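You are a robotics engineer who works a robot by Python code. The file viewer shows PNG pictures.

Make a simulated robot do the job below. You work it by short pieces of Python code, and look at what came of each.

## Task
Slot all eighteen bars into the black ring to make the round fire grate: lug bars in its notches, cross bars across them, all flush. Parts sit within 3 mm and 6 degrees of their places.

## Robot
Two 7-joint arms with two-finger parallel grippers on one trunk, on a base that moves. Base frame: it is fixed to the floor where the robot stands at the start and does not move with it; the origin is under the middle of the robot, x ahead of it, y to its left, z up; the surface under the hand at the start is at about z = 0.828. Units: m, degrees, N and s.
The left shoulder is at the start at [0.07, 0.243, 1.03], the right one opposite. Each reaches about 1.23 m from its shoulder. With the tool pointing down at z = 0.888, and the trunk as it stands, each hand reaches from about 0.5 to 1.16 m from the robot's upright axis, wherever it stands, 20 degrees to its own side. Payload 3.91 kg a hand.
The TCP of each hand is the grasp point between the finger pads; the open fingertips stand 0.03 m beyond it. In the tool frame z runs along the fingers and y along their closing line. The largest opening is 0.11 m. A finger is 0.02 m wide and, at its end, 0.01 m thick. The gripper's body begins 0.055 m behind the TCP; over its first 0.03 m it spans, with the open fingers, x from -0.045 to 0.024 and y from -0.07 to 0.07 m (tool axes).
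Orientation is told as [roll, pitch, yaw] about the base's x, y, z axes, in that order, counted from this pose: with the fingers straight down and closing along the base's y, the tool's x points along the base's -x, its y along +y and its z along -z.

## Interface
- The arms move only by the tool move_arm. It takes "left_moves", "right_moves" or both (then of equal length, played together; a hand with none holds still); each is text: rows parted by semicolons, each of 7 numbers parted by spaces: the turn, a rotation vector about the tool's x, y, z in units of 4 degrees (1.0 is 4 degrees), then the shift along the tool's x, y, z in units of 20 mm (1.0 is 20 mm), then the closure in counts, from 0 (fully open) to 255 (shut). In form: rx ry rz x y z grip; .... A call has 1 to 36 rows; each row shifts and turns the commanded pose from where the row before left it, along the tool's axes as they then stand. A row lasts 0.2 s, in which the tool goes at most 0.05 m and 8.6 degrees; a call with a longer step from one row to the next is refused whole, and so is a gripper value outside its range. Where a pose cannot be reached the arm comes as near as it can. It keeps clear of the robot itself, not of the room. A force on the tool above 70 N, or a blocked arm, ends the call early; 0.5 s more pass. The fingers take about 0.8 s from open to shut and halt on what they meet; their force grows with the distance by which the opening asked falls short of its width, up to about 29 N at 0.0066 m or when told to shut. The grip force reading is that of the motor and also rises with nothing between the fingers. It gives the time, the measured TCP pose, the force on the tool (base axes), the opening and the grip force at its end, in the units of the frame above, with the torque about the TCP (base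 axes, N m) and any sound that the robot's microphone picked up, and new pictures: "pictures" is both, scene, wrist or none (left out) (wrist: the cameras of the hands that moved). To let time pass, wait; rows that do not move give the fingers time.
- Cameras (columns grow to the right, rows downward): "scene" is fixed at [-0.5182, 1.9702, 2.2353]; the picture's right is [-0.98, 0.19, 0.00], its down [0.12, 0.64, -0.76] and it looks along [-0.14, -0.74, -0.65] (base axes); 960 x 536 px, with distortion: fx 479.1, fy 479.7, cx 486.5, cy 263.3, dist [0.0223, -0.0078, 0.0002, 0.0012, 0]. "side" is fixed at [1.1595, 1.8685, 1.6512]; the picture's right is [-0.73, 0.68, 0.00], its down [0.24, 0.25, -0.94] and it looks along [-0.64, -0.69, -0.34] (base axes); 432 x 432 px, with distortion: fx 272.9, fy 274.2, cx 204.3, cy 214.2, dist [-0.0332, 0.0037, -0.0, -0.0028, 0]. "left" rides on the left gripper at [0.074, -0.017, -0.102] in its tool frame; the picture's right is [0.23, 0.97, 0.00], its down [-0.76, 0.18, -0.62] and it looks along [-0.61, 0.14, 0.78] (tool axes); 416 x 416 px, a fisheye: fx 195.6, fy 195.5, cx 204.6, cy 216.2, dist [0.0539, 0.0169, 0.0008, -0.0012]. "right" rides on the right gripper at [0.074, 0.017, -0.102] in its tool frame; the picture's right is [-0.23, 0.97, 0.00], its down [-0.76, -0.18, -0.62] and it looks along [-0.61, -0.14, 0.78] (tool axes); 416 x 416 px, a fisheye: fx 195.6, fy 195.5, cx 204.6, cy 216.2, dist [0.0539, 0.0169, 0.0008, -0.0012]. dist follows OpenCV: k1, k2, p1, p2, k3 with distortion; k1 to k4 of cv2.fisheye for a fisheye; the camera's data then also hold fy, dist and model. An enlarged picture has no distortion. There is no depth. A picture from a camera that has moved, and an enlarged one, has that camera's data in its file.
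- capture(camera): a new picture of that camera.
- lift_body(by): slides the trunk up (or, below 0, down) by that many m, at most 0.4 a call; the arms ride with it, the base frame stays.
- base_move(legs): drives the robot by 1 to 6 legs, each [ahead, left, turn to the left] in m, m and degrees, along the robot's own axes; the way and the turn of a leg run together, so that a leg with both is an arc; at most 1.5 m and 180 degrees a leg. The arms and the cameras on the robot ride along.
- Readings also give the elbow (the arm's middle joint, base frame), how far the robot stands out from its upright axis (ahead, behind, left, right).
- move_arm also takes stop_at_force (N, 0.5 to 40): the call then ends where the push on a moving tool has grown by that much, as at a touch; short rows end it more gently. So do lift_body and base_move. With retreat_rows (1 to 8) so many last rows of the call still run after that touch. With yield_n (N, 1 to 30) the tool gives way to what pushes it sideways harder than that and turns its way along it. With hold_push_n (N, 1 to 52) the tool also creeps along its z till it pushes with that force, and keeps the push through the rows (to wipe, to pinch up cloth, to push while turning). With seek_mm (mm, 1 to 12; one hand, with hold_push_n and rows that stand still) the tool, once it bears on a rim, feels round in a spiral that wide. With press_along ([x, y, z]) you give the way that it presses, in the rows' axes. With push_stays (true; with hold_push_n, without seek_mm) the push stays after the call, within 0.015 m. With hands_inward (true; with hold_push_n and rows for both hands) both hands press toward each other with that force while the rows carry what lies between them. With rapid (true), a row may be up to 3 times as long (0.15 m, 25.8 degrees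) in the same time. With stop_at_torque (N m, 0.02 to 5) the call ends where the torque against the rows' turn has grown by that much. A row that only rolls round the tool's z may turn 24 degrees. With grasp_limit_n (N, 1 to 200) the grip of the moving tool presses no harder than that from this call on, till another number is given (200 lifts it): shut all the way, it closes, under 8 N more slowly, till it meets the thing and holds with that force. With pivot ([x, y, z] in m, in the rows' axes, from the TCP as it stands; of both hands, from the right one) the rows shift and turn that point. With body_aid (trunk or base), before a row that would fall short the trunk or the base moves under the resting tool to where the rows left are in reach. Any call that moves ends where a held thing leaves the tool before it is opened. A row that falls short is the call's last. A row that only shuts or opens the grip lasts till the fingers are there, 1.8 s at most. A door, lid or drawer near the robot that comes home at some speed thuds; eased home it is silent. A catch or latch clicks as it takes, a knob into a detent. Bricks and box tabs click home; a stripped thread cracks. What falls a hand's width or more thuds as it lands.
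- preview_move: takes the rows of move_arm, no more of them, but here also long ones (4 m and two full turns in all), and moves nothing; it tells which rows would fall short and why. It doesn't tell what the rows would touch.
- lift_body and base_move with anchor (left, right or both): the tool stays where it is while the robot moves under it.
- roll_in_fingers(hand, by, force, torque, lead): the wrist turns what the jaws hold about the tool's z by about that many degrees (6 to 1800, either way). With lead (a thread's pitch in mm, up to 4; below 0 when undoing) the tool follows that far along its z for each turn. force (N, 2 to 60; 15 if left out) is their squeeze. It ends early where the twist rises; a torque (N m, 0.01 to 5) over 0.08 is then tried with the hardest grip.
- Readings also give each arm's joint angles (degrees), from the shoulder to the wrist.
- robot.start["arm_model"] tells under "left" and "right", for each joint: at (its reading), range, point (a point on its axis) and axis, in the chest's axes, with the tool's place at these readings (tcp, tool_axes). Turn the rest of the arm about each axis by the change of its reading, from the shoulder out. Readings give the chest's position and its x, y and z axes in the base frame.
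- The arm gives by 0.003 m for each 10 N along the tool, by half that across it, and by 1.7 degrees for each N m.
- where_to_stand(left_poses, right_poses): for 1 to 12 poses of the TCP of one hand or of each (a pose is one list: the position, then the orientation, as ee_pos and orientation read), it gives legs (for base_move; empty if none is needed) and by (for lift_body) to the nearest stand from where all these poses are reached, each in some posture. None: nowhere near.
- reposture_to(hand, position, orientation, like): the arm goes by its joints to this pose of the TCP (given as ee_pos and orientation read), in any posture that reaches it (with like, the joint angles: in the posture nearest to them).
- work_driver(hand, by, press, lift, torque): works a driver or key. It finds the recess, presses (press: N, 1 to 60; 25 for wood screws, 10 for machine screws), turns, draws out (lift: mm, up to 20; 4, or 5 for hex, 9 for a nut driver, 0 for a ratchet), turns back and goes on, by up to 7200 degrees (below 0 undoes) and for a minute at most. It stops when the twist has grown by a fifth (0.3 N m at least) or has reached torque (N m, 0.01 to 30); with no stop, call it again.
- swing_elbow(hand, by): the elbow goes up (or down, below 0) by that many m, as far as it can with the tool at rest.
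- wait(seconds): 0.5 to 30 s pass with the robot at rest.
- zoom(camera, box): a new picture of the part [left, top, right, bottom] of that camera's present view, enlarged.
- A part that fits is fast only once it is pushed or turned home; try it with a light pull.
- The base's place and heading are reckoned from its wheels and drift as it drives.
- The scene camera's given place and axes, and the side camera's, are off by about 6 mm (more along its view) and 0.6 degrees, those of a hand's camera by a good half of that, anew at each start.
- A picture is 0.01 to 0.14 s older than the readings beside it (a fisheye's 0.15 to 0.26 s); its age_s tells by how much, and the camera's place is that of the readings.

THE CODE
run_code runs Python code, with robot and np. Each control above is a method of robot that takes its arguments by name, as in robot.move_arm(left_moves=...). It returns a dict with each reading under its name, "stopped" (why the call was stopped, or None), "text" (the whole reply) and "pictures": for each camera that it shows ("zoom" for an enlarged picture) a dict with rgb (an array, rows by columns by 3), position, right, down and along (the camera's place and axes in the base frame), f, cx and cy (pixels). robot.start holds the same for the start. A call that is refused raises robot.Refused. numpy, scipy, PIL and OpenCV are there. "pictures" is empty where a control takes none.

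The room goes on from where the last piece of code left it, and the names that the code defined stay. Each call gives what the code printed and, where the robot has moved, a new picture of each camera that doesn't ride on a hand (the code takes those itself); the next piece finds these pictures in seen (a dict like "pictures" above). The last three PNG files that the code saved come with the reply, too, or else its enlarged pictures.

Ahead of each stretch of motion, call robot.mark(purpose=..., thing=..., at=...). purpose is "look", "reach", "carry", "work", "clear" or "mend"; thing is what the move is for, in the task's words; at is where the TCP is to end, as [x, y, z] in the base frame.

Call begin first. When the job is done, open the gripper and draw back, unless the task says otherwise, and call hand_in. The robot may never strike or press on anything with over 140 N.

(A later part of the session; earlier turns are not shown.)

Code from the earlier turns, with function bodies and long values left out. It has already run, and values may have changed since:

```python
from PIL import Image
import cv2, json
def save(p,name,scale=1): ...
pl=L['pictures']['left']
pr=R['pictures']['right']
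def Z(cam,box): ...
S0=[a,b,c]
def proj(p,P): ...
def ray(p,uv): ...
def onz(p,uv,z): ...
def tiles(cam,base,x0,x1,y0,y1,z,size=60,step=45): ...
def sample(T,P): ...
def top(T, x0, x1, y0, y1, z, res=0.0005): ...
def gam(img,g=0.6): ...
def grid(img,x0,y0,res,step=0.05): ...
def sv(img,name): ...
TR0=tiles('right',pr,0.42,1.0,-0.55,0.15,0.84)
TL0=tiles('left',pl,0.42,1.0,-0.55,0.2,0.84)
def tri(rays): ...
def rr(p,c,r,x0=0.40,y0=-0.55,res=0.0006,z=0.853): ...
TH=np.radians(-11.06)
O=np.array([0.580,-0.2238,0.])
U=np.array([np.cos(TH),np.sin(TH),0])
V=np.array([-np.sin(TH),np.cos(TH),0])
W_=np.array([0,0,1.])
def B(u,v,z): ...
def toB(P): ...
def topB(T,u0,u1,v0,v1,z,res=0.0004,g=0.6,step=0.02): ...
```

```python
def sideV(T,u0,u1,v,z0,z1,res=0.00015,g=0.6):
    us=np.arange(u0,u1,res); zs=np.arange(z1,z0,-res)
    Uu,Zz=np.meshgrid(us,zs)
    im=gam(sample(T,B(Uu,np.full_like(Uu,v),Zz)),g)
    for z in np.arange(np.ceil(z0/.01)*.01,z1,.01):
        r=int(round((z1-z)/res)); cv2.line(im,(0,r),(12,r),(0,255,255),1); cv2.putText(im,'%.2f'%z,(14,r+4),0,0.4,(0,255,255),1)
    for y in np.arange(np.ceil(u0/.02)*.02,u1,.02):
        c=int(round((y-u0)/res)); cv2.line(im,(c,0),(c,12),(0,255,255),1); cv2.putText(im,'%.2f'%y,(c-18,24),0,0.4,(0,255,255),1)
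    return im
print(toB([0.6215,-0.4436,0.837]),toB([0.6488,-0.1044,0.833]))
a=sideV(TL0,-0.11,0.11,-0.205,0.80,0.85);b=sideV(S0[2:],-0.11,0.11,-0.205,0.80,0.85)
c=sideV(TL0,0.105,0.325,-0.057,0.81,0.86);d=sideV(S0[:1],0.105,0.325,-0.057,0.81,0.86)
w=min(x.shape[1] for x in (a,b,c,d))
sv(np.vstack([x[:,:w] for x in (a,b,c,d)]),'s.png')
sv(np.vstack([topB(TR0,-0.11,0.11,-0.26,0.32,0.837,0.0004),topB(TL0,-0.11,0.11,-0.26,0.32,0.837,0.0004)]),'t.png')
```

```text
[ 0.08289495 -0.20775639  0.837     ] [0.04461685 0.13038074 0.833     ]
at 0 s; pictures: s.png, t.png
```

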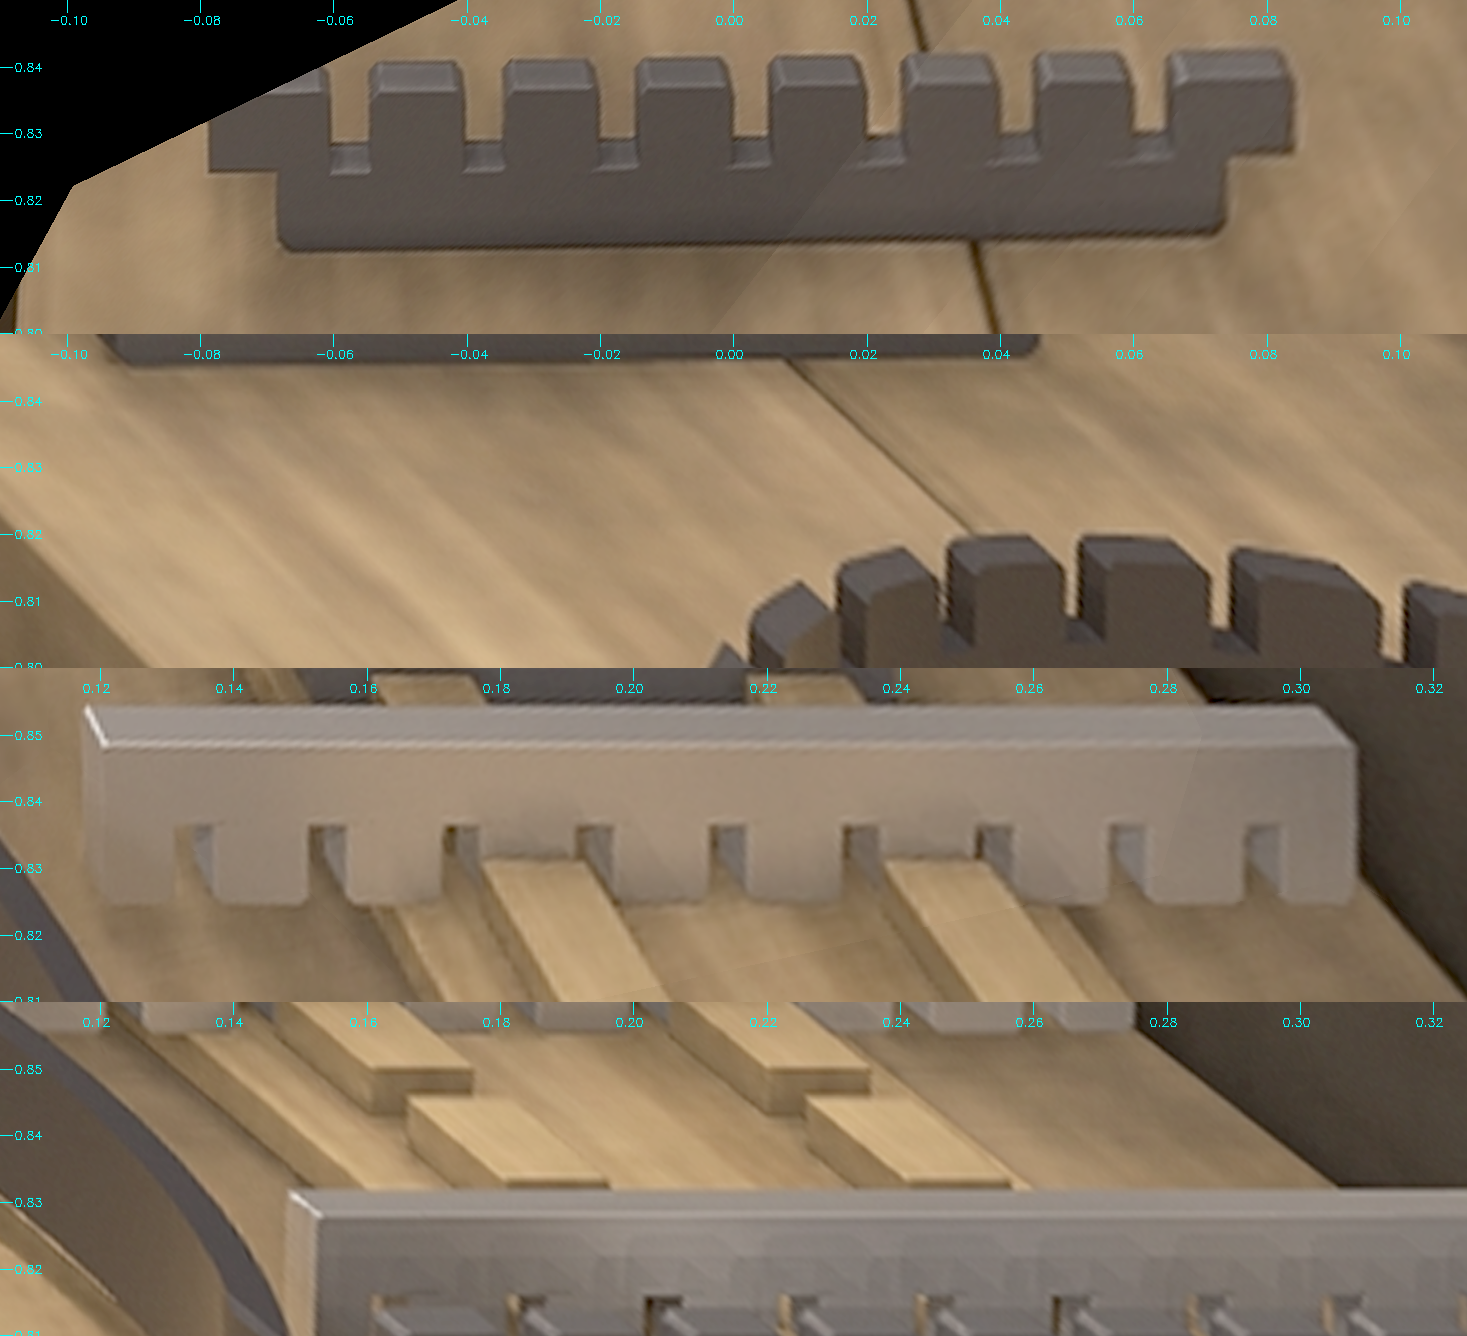

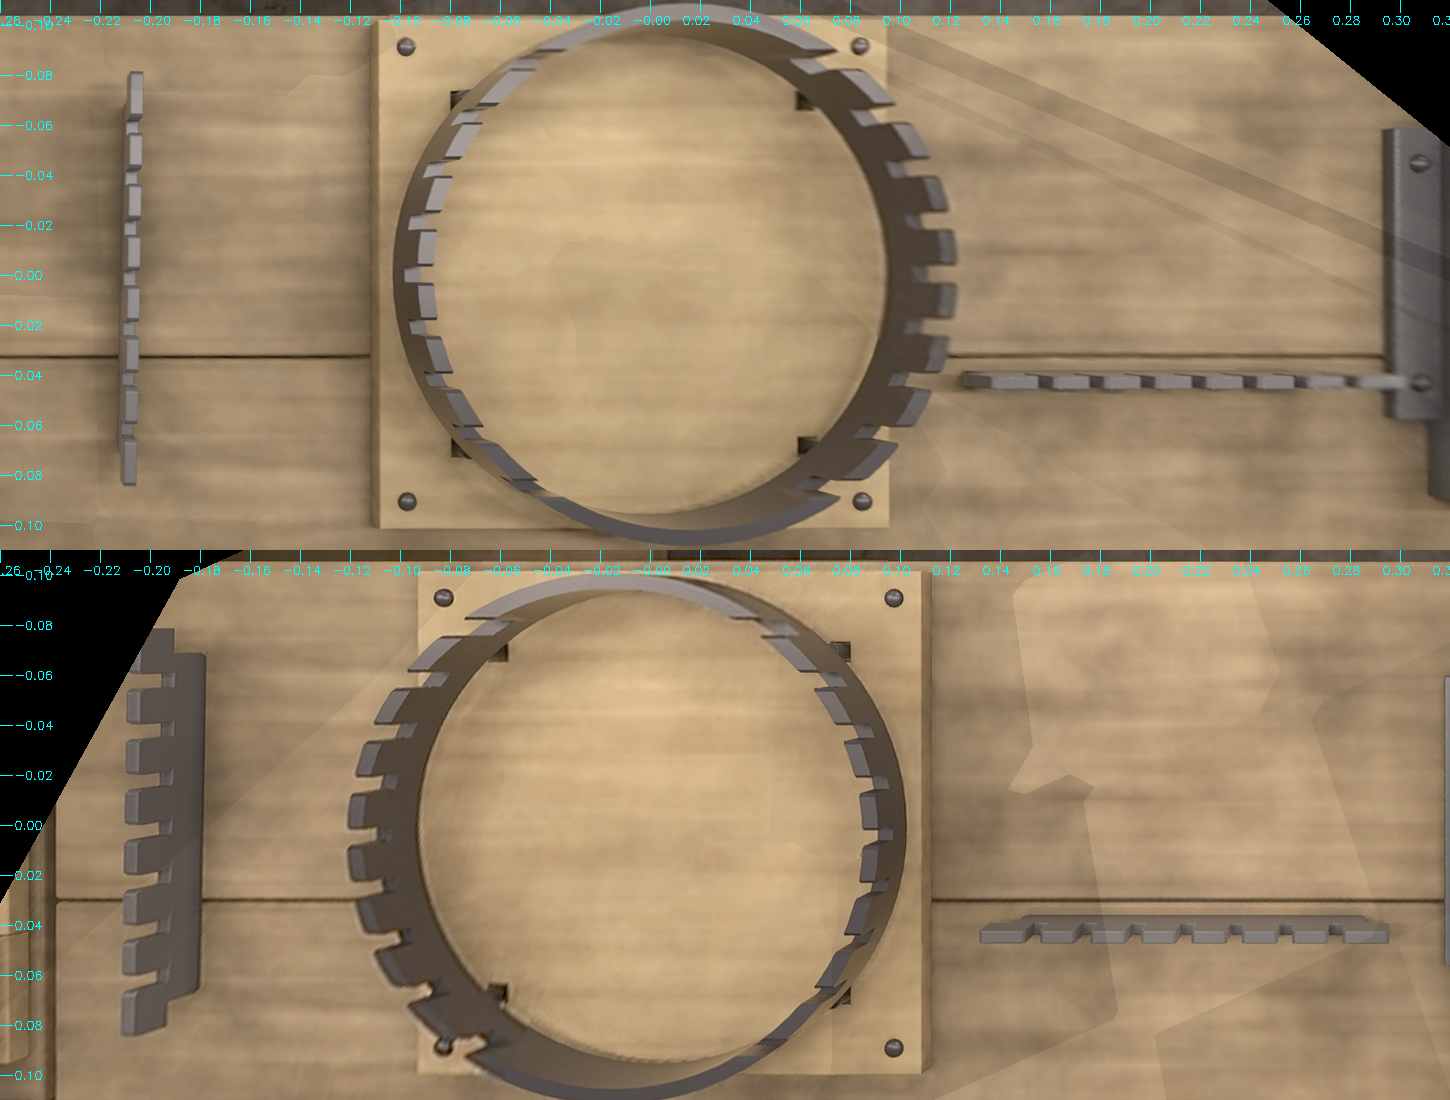

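```python
import time
from scipy.spatial.transform import Rotation as Rot
R0=np.diag([-1.,1,-1])
def Rrpy(o): return Rot.from_euler('xyz',o,degrees=True).as_matrix()@R0
def rpy(R): return Rot.from_matrix(R@R0).as_euler('xyz',degrees=True)
st=robot.start
print(repr(st['right_ee_pos']),repr(st['right_orientation']))
pT=np.array(st['right_ee_pos']);RT=Rrpy(st['right_orientation'])
Rc=np.stack([pr['right'],pr['down'],pr['along']],1)
print(RT.T@(pr['position']-pT)); print(RT.T@Rc)
def tilesP(cam,base,P,size=60,step=45):
    uv=proj(base,P.reshape(-1,3)); H,W=base['rgb'].shape[:2]
    uv=uv[(uv[:,0]>0)&(uv[:,0]<W)&(uv[:,1]>0)&(uv[:,1]<H)]
    out=[]
    for i,j in sorted({(int(u//step),int(v//step)) for u,v in uv}):
        cu=np.clip((i+.5)*step,size/2,W-size/2);cv=np.clip((j+.5)*step,size/2,H-size/2)
        try: out.append(Z(cam,[cu-size/2,cv-size/2,cu+size/2,cv+size/2]))
        except Exception as e: print(i,j,e)
    return out
ys=np.arange(-0.085,0.085,0.00015);zs=np.arange(-0.04,0.045,0.00015)
Y,Zz=np.meshgrid(ys,zs);Pt=np.stack([np.full_like(Y,0.01),Y,Zz],-1)
Pw=pT+Pt@RT.T
t0=time.time();TF0=tilesP('right',pr,Pw[::20,::20]);print(len(TF0),time.time()-t0)
sv(grid(gam(sample(TF0,Pw),0.5),-0.04,-0.085,0.00015,0.01),'f.png')
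z=Z('scene',[100,150,160,215]);save(z,'z.png')
z=Z('side',[20,130,110,280]);save(z,'z2.png',2)
```

```text
[0.6003, -0.496, 1.1315] [0.0, 0.1, 0.0]
[ 0.07627895  0.0172     -0.10246702]
[[-0.22709721 -0.76051167 -0.60826445]
 [ 0.9739     -0.1785     -0.1405    ]
 [-0.00179636 -0.62422829  0.78123957]]
19 14.306514024734497
at 0 s; pictures: f.png, z.png, z2.png
```

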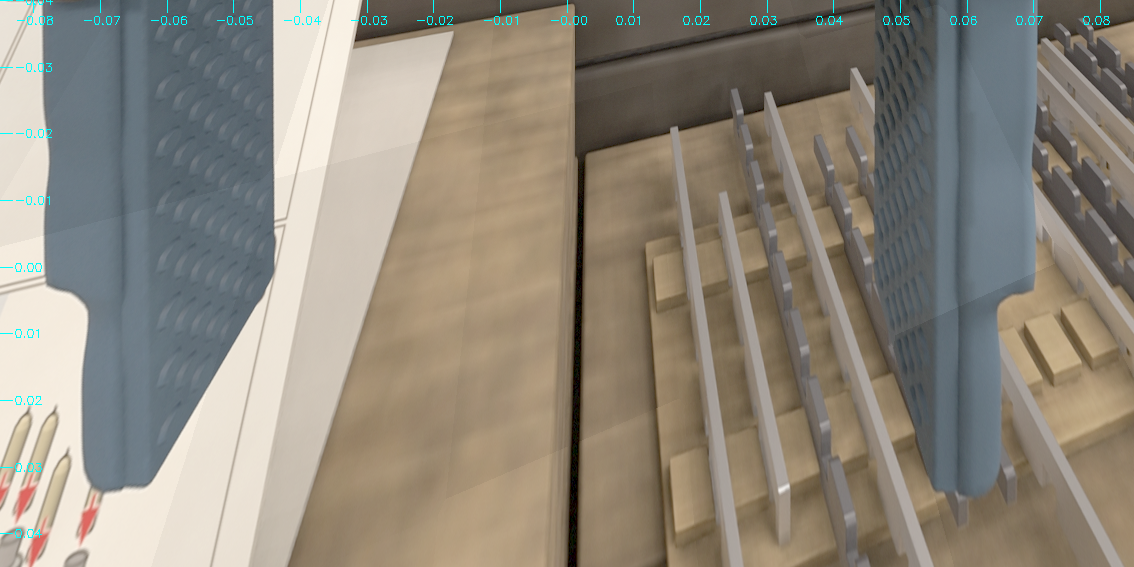

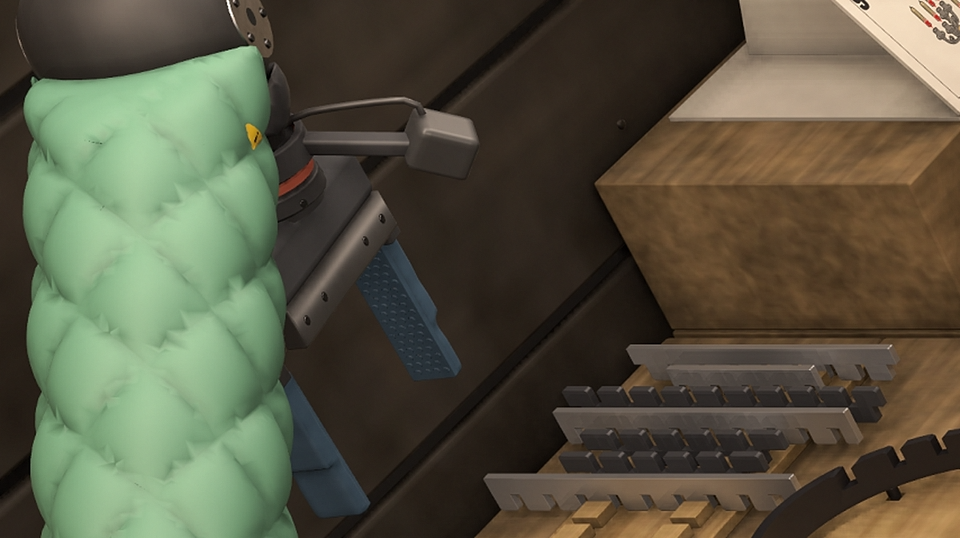

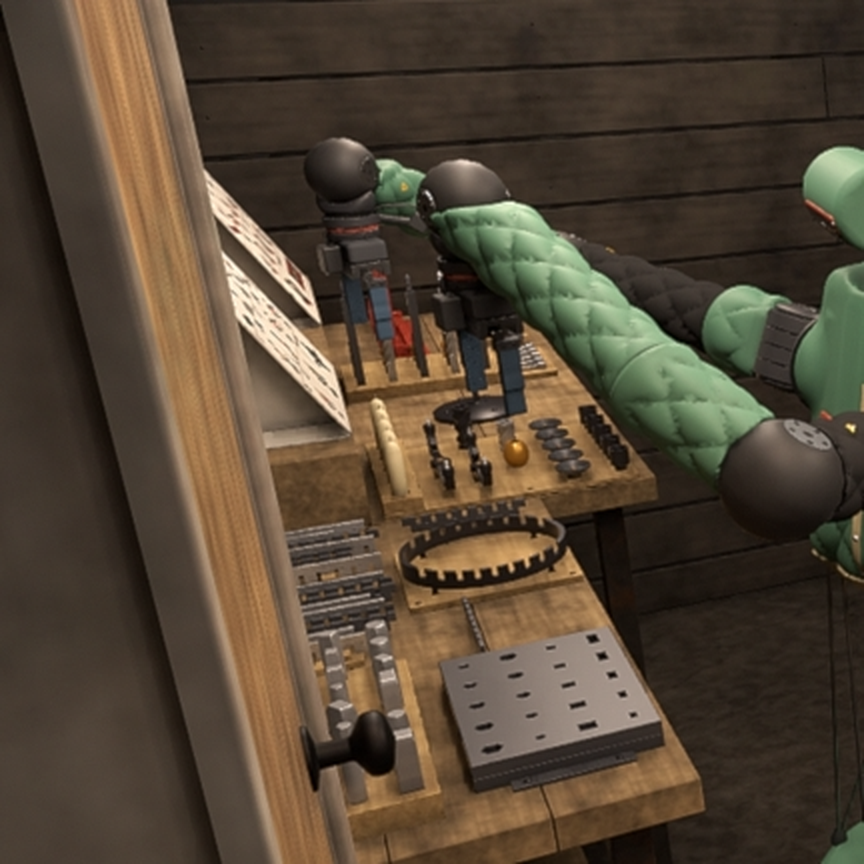

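```python
z=Z('scene',[100,150,160,215])
Pb=onz(z,(672,328),0.813); d=ray(z,(597,184)); o=z['position']
t=((Pb-o)[:2]@d[:2])/(d[:2]@d[:2]); print(toB(Pb),toB(o+t*d))
for name,uv in [('near corner',(912,184)),('far corner',(597,184))]:
    print(name,toB(onz(z,uv,(o+t*d)[2])))
# same in the right hand camera's first picture
for zz in (0.90,0.92,0.94): print(zz,toB(onz(pr,(397/2,321/2),zz)),toB(onz(pr,(406/2,490/2),zz)))
TR0+=tiles('right',pr,0.66,0.9,-0.62,-0.45,0.92)
TL0+=tiles('left',pl,0.7,0.95,-0.62,-0.45,0.92)
sv(np.vstack([topB(TR0,0.10,0.35,-0.40,0.42,0.92,0.0006),topB(TL0,0.10,0.35,-0.40,0.42,0.92,0.0006)]),'t.png')
```

```text
[ 0.33427965 -0.33024357  0.813     ] [ 0.33405885 -0.33042161  0.92143087]
near corner [ 0.13042547 -0.33059562  0.92143087]
far corner [ 0.33405885 -0.33042161  0.92143087]
0.9 [ 0.13053434 -0.27652382  0.9       ] [ 0.35157254 -0.27743149  0.9       ]
0.92 [ 0.12237034 -0.27559264  0.92      ] [ 0.33017668 -0.27644597  0.92      ]
0.94 [ 0.11420635 -0.27466145  0.94      ] [ 0.30878083 -0.27546044  0.94      ]
at 0 s; pictures: t.png
```

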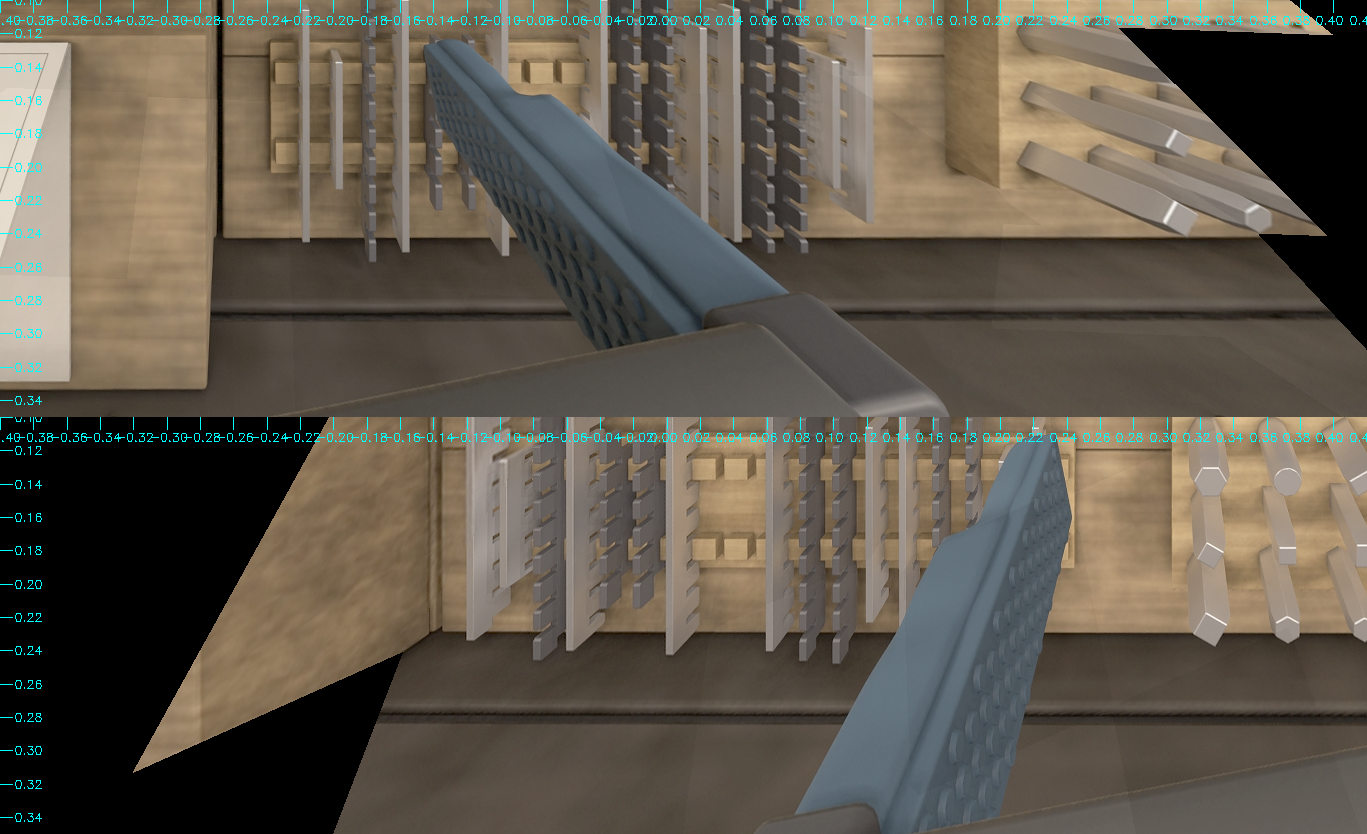

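```python
from scipy.spatial.transform import Slerp
YAW0=np.degrees(TH)
class H: pass
h=H(); h.p=np.array(st['right_ee_pos']); h.R=Rrpy(st['right_orientation']); h.g=0.; h.last=st; LOG=[]
def cnt(w): return float(np.clip(255*(1-w/0.11),0,255))
def rows_from(poses,p=None,R=None):
    p=h.p.copy() if p is None else p; R=h.R.copy() if R is None else R; out=[]
    for q,Q,g in poses:
        s=R.T@(q-p)/0.02; r=np.degrees(Rot.from_matrix(R.T@Q).as_rotvec())/4
        out.append(' '.join('%.5f'%x for x in (*r,*s))+' %d'%round(g)); p,R=q,Q
    return '; '.join(out)
def meas(r=None):
    r=r or h.last
    return np.array(r['right_ee_pos']),Rrpy(r['right_orientation'])
def report(r):
    p,R=meas(r)
    print('t %.1f stop=%s | B %s rpy %s | err mm %s deg %s | F %s T %s | open %.4f gf %.1f'%(r['t'],r['stopped'],toB(p).round(4),r['right_orientation'],((toB(p)-toB(h.p))*1000).round(1),np.degrees(Rot.from_matrix(R@h.R.T).as_rotvec()).round(2),r['right_force'],r['right_ft_torque'],r['right_opening'],r['right_gripper_force']),[ (k,v) for k,v in r.items() if 'sound' in k or 'heard' in k])
def run(poses,**kw):
    r=robot.move_arm(right_moves=rows_from(poses),**kw)
    h.p,h.R,h.g=poses[-1][0].copy(),poses[-1][1].copy(),poses[-1][2]; h.last=r; LOG.append(r['text'])
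    report(r)
    if r['stopped']: h.p,h.R=meas(r)
    return r
def ease(n):
    t=np.arange(1,n+1)/n; return 0.5-0.5*np.cos(np.pi*t)
def line(q,Q,g,n,p=None,R=None,g0=None):
    p=h.p if p is None else p; R=h.R if R is None else R
    sl=Slerp([0,1],Rot.from_matrix([R,Q]))
    return [(p+(q-p)*s,sl(min(s,1)).as_matrix(),g) for s in ease(n)]
def Ry(y): return Rrpy([0,0,YAW0+y])
q=B(0.001,-0.207,0.888)
P=line(q,Ry(-1.0),cnt(0.025),10)
print(robot.preview_move(right_moves=rows_from(P))['text'])
robot.mark(purpose='reach',thing='lug bar',at=[float(x) for x in B(0.001,-0.207,0.853)])
r=run(P,pictures='wrist'); print(r['text'])
save(r['pictures']['right'],'r.png',2)
```

```text
every row is in reach
t 3.1 stop=None | B [-0.0024 -0.2048  0.8898] rpy [-0.1, 0.1, -11.9] | err mm [-3.4  2.2  1.8] deg [-0.08  0.12  0.16] | F [-0.9, 0.2, 0.2] T [0.01, 0.02, 0.0] | open 0.0250 gf 0.1 []
t: 3.1
left_ee_pos: [0.6319, 0.1047, 1.1716]
left_orientation: [0.1, 0.1, 0.0]
left_force: [0.7, -0.4, 0.9]
left_ft_torque: [-0.01, -0.01, 0.04]
left_opening: 0.1101
left_gripper_force: 0.0
left_joint angles: [102.5, 36.9, -65.9, 109.5, -68.6, 115.3, -100.4]
left_elbow: [0.51, 0.5404, 1.1416]
right_ee_pos: [0.5384, -0.4243, 0.8898]
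right_orientation: [-0.1, 0.1, -11.9]
right_force: [-0.9, 0.2, 0.2]
right_ft_torque: [0.01, 0.02, 0.0]
right_opening: 0.025
right_gripper_force: 0.1
right_joint angles: [98.4, 82.4, -91.3, 131.2, -84.9, 94.5, -119.2]
right_elbow: [0.1769, -0.7761, 1.0412]
right joints allow a turn about the tool's z of: [290.0, -50.0]
trunk travel left (down, up): [-0.475, 0.465]
robot x, y, heading: [0.0023, 0.0028, 0.0]
stands out: [0.685, 0.27, 0.628, 0.86]
chest position: [0.008, -0.0026, 1.0272]
chest axes: [[1.0, 0.0, -0.0077], [0.0, 1.0, 0.0022], [0.0077, -0.0022, 1.0]]
at 3 s; pictures: scene, side, r.png
```

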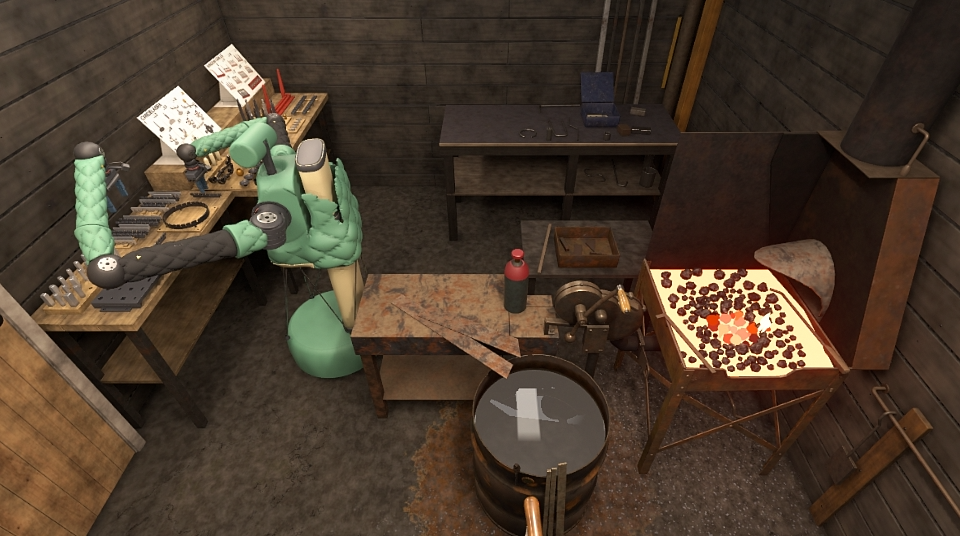

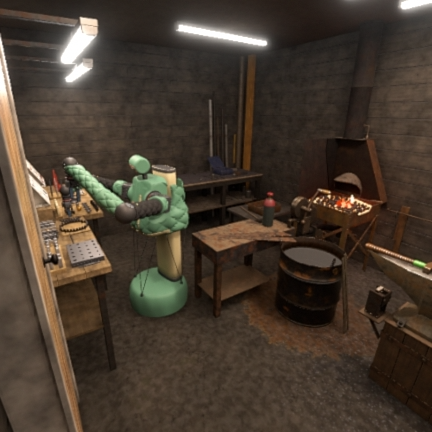

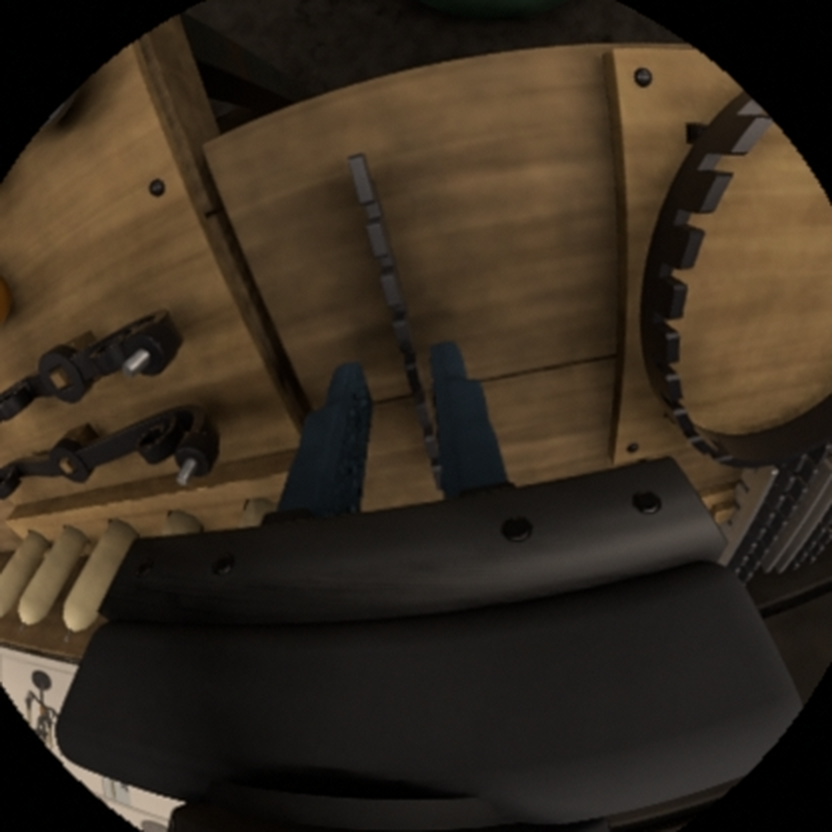

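```python
def camR(p): return np.stack([p['right'],p['down'],p['along']],1)
p1=r['pictures']['right']; pT1,RT1=meas(r)
print(RT1.T@(p1['position']-pT1)); print(RT1.T@camR(p1))
c=robot.capture(camera='right'); print(c['text']); p1b=c['pictures']['right']; print(p1['position'],p1b['position'],p1['right'],p1b['right'])
c2=robot.capture(camera='left')['pictures']['left']; print(c2['position'],pl['position'])
print(robot.start['pictures'].keys(), seen.keys())
print(robot.preview_move(right_moves='0 0 0 0 0 0 197'))
```

```text
[ 0.07194858  0.01402889 -0.10129922]
[[-2.26421518e-01 -7.61520974e-01 -6.07311335e-01]
 [ 9.74022160e-01 -1.77220556e-01 -1.40843107e-01]
 [-2.95166714e-04 -6.23421696e-01  7.81888241e-01]]
taken
[ 0.4711 -0.3956  0.9912] [ 0.4711 -0.3956  0.9912] [ 0.4224  0.9064 -0.0018] [ 0.4224  0.9064 -0.0018]
[0.5581 0.0875 1.2723] [0.5582 0.0876 1.2726]
dict_keys(['scene', 'right', 'left', 'side']) dict_keys(['scene', 'side'])
{'stopped': None, 'text': 'every row is in reach', 'every row is in reach': '', 'pictures': {}}
at 3 s; pictures: scene, side
```

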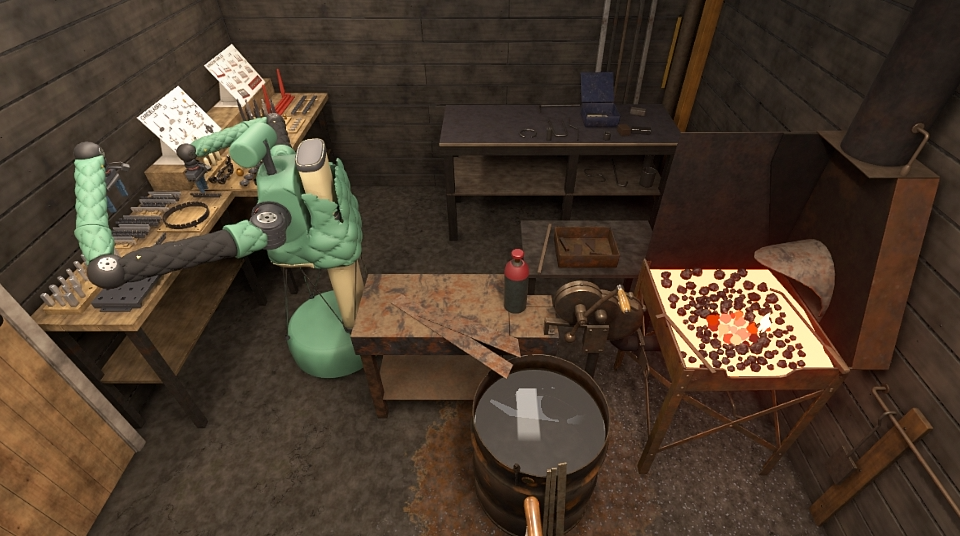

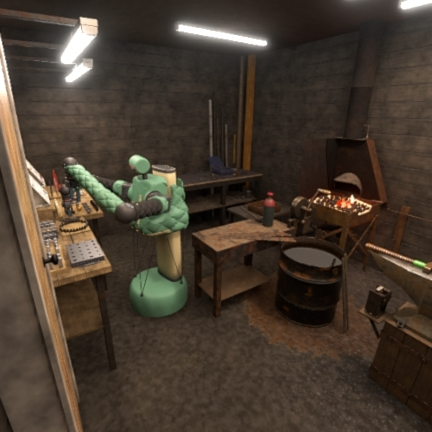

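```python
tc=np.array([0.074,0.0172,-0.102])
_r=np.array([-0.2267,0.974,0]);_r/=np.linalg.norm(_r)
_a=np.array([-0.6072,-0.1413,0.7818]);_a-=_r*(_a@_r);_a/=np.linalg.norm(_a)
Rtc=np.stack([_r,np.cross(_a,_r),_a],1)
def orth(R): u,s,vt=np.linalg.svd(R); return u@vt
def tool_of(p):
    R=orth(camR(p))@Rtc.T; return p['position']-R@tc,R
for p in (pr,p1):
    a,R=tool_of(p); print(a.round(4),toB(a).round(4),rpy(R).round(2))
def gridB(u0,u1,v0,v1,z,n=30):
    Uu,Vv=np.meshgrid(np.linspace(u0,u1,n),np.linspace(v0,v1,n)); return B(Uu,Vv,np.full_like(Uu,z)).reshape(-1,3)
T1=tilesP('right',p1,np.vstack([gridB(-0.1,0.12,-0.25,0.05,0.83),gridB(-0.1,0.1,-0.1,0.1,0.856)]),size=70,step=55);print(len(T1))
def toolplane(T,p,x,y0,y1,z0,z1,res=0.0001,g=0.5):
    a,R=tool_of(p)
    Y,Zz=np.meshgrid(np.arange(y0,y1,res),np.arange(z0,z1,res))
    return grid(gam(sample(T,a+np.stack([np.full_like(Y,x),Y,Zz],-1)@R.T),g),z0,y0,res,0.01)
sv(np.vstack([toolplane(TF0,pr,0.01,-0.085,0.085,-0.02,0.04,0.00012,0.45),toolplane(T1,p1,0.01,-0.085,0.085,-0.02,0.04,0.00012,0.45)]),'f.png')
sv(topB(T1,-0.11,0.11,-0.26,0.10,0.837,0.00025),'t.png')
```

```text
[ 0.5982 -0.4959  1.132 ] [ 0.07   -0.2635  1.132 ] [ 0.08  0.02 -0.03]
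[ 0.5398 -0.4278  0.8891] [-4.000e-04 -2.079e-01  8.891e-01] [ -0.08   0.1  -11.88]
28
at 3 s; pictures: f.png, t.png
```

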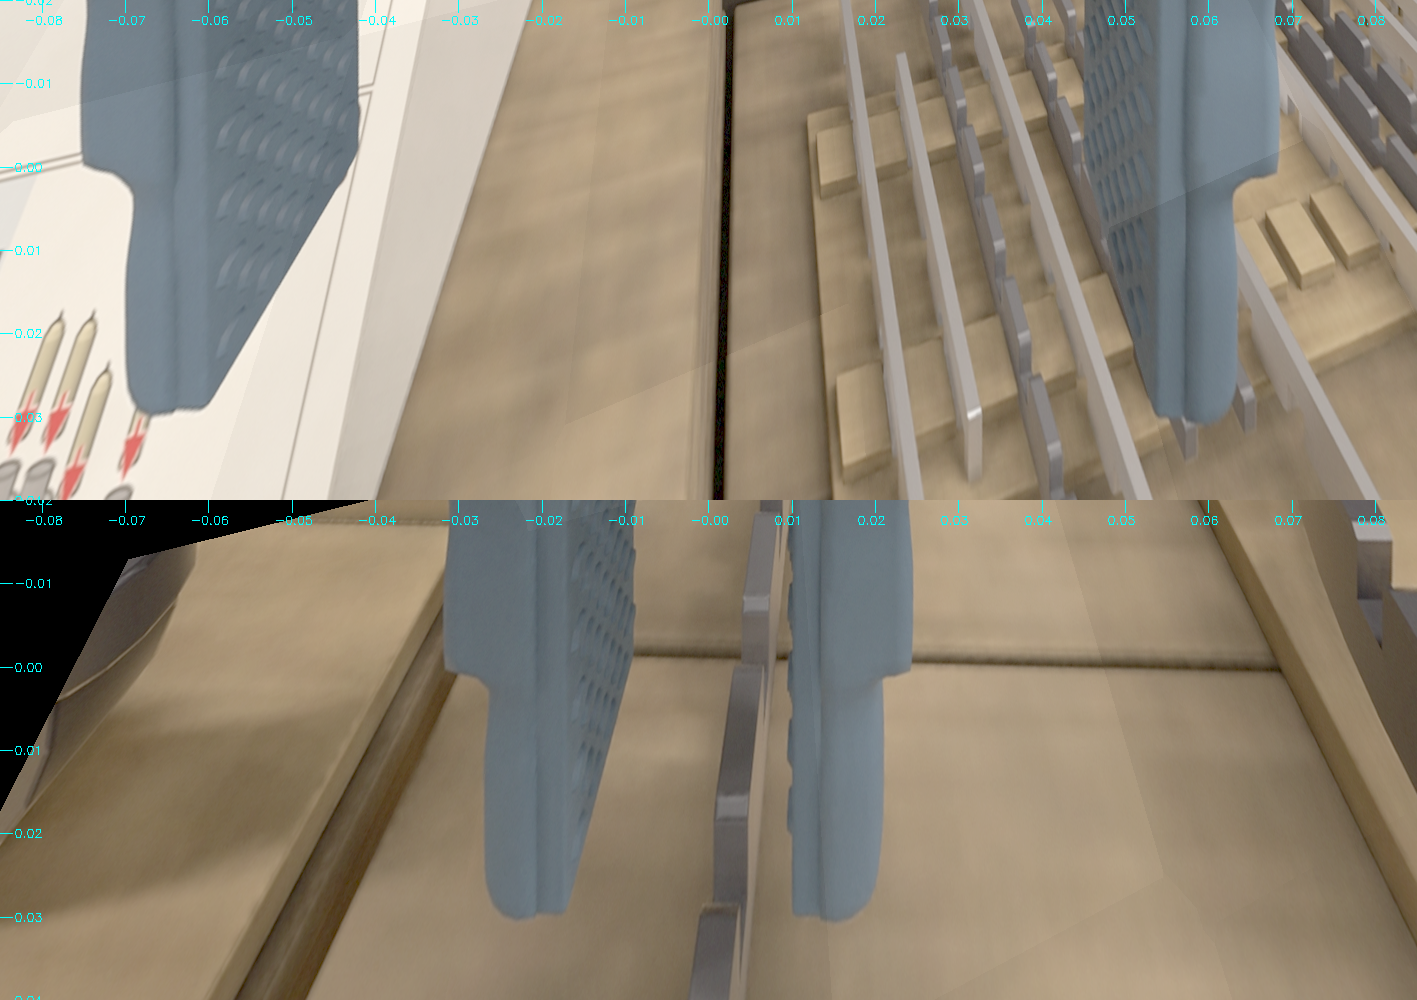

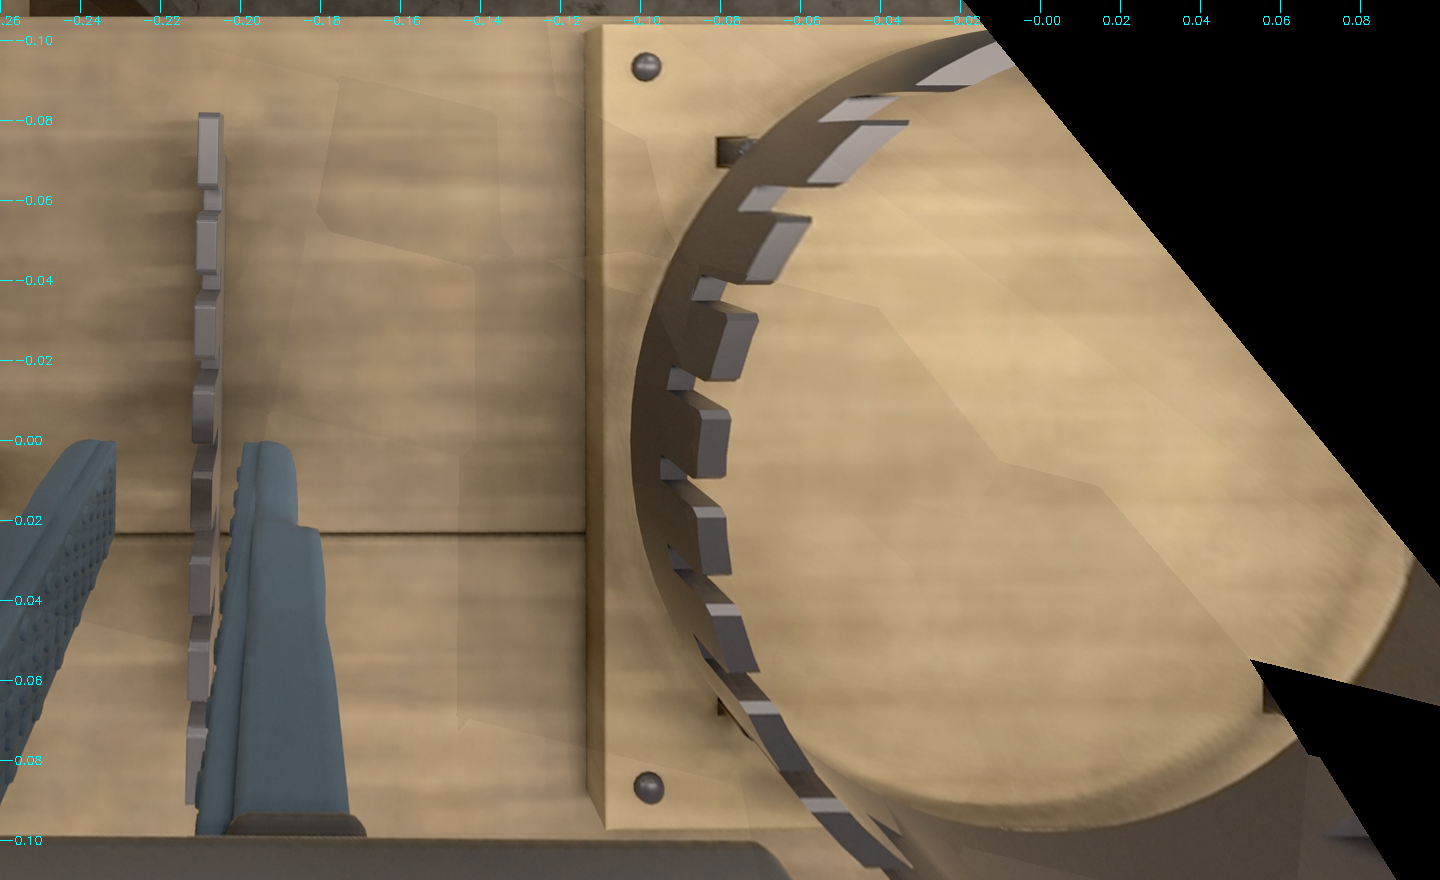

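```python
from scipy.optimize import least_squares
from scipy.ndimage import gaussian_filter1d
HE=np.array([-0.0016,0.0034,0.0028,0,0,0.])   # tool-frame shift, tool-frame rotvec of the camera
def campose(p,he=None,d=None):
    he=HE if he is None else he
    a,R=tool_of(p)
    pos=a+R@(tc+he[:3]); Rc=R@Rot.from_rotvec(he[3:]).as_matrix()@Rtc
    if d is not None:
        D=Rot.from_rotvec(d[3:]).as_matrix(); pos=a+d[:3]+D@(pos-a); Rc=D@Rc
    return pos,Rc
def withpose(T,pos,Rc): return [dict(t,position=pos,right=Rc[:,0],down=Rc[:,1],along=Rc[:,2]) for t in T]
def fix(T,he=None,d=None): return withpose(T,*campose(T[0],he,d))
sv(np.hstack([topB(fix(TR0),-0.12,0.12,-0.22,0.12,0.863,0.0004),topB(fix(T1),-0.12,0.12,-0.22,0.02,0.863,0.0004)]),'ring.png')
sv(np.hstack([topB(fix(TR0),-0.12,0.12,-0.22,0.12,0.833,0.0004),topB(fix(T1),-0.12,0.12,-0.22,0.02,0.833,0.0004)]),'t.png')
```

```text
at 3 s; pictures: ring.png, t.png
```

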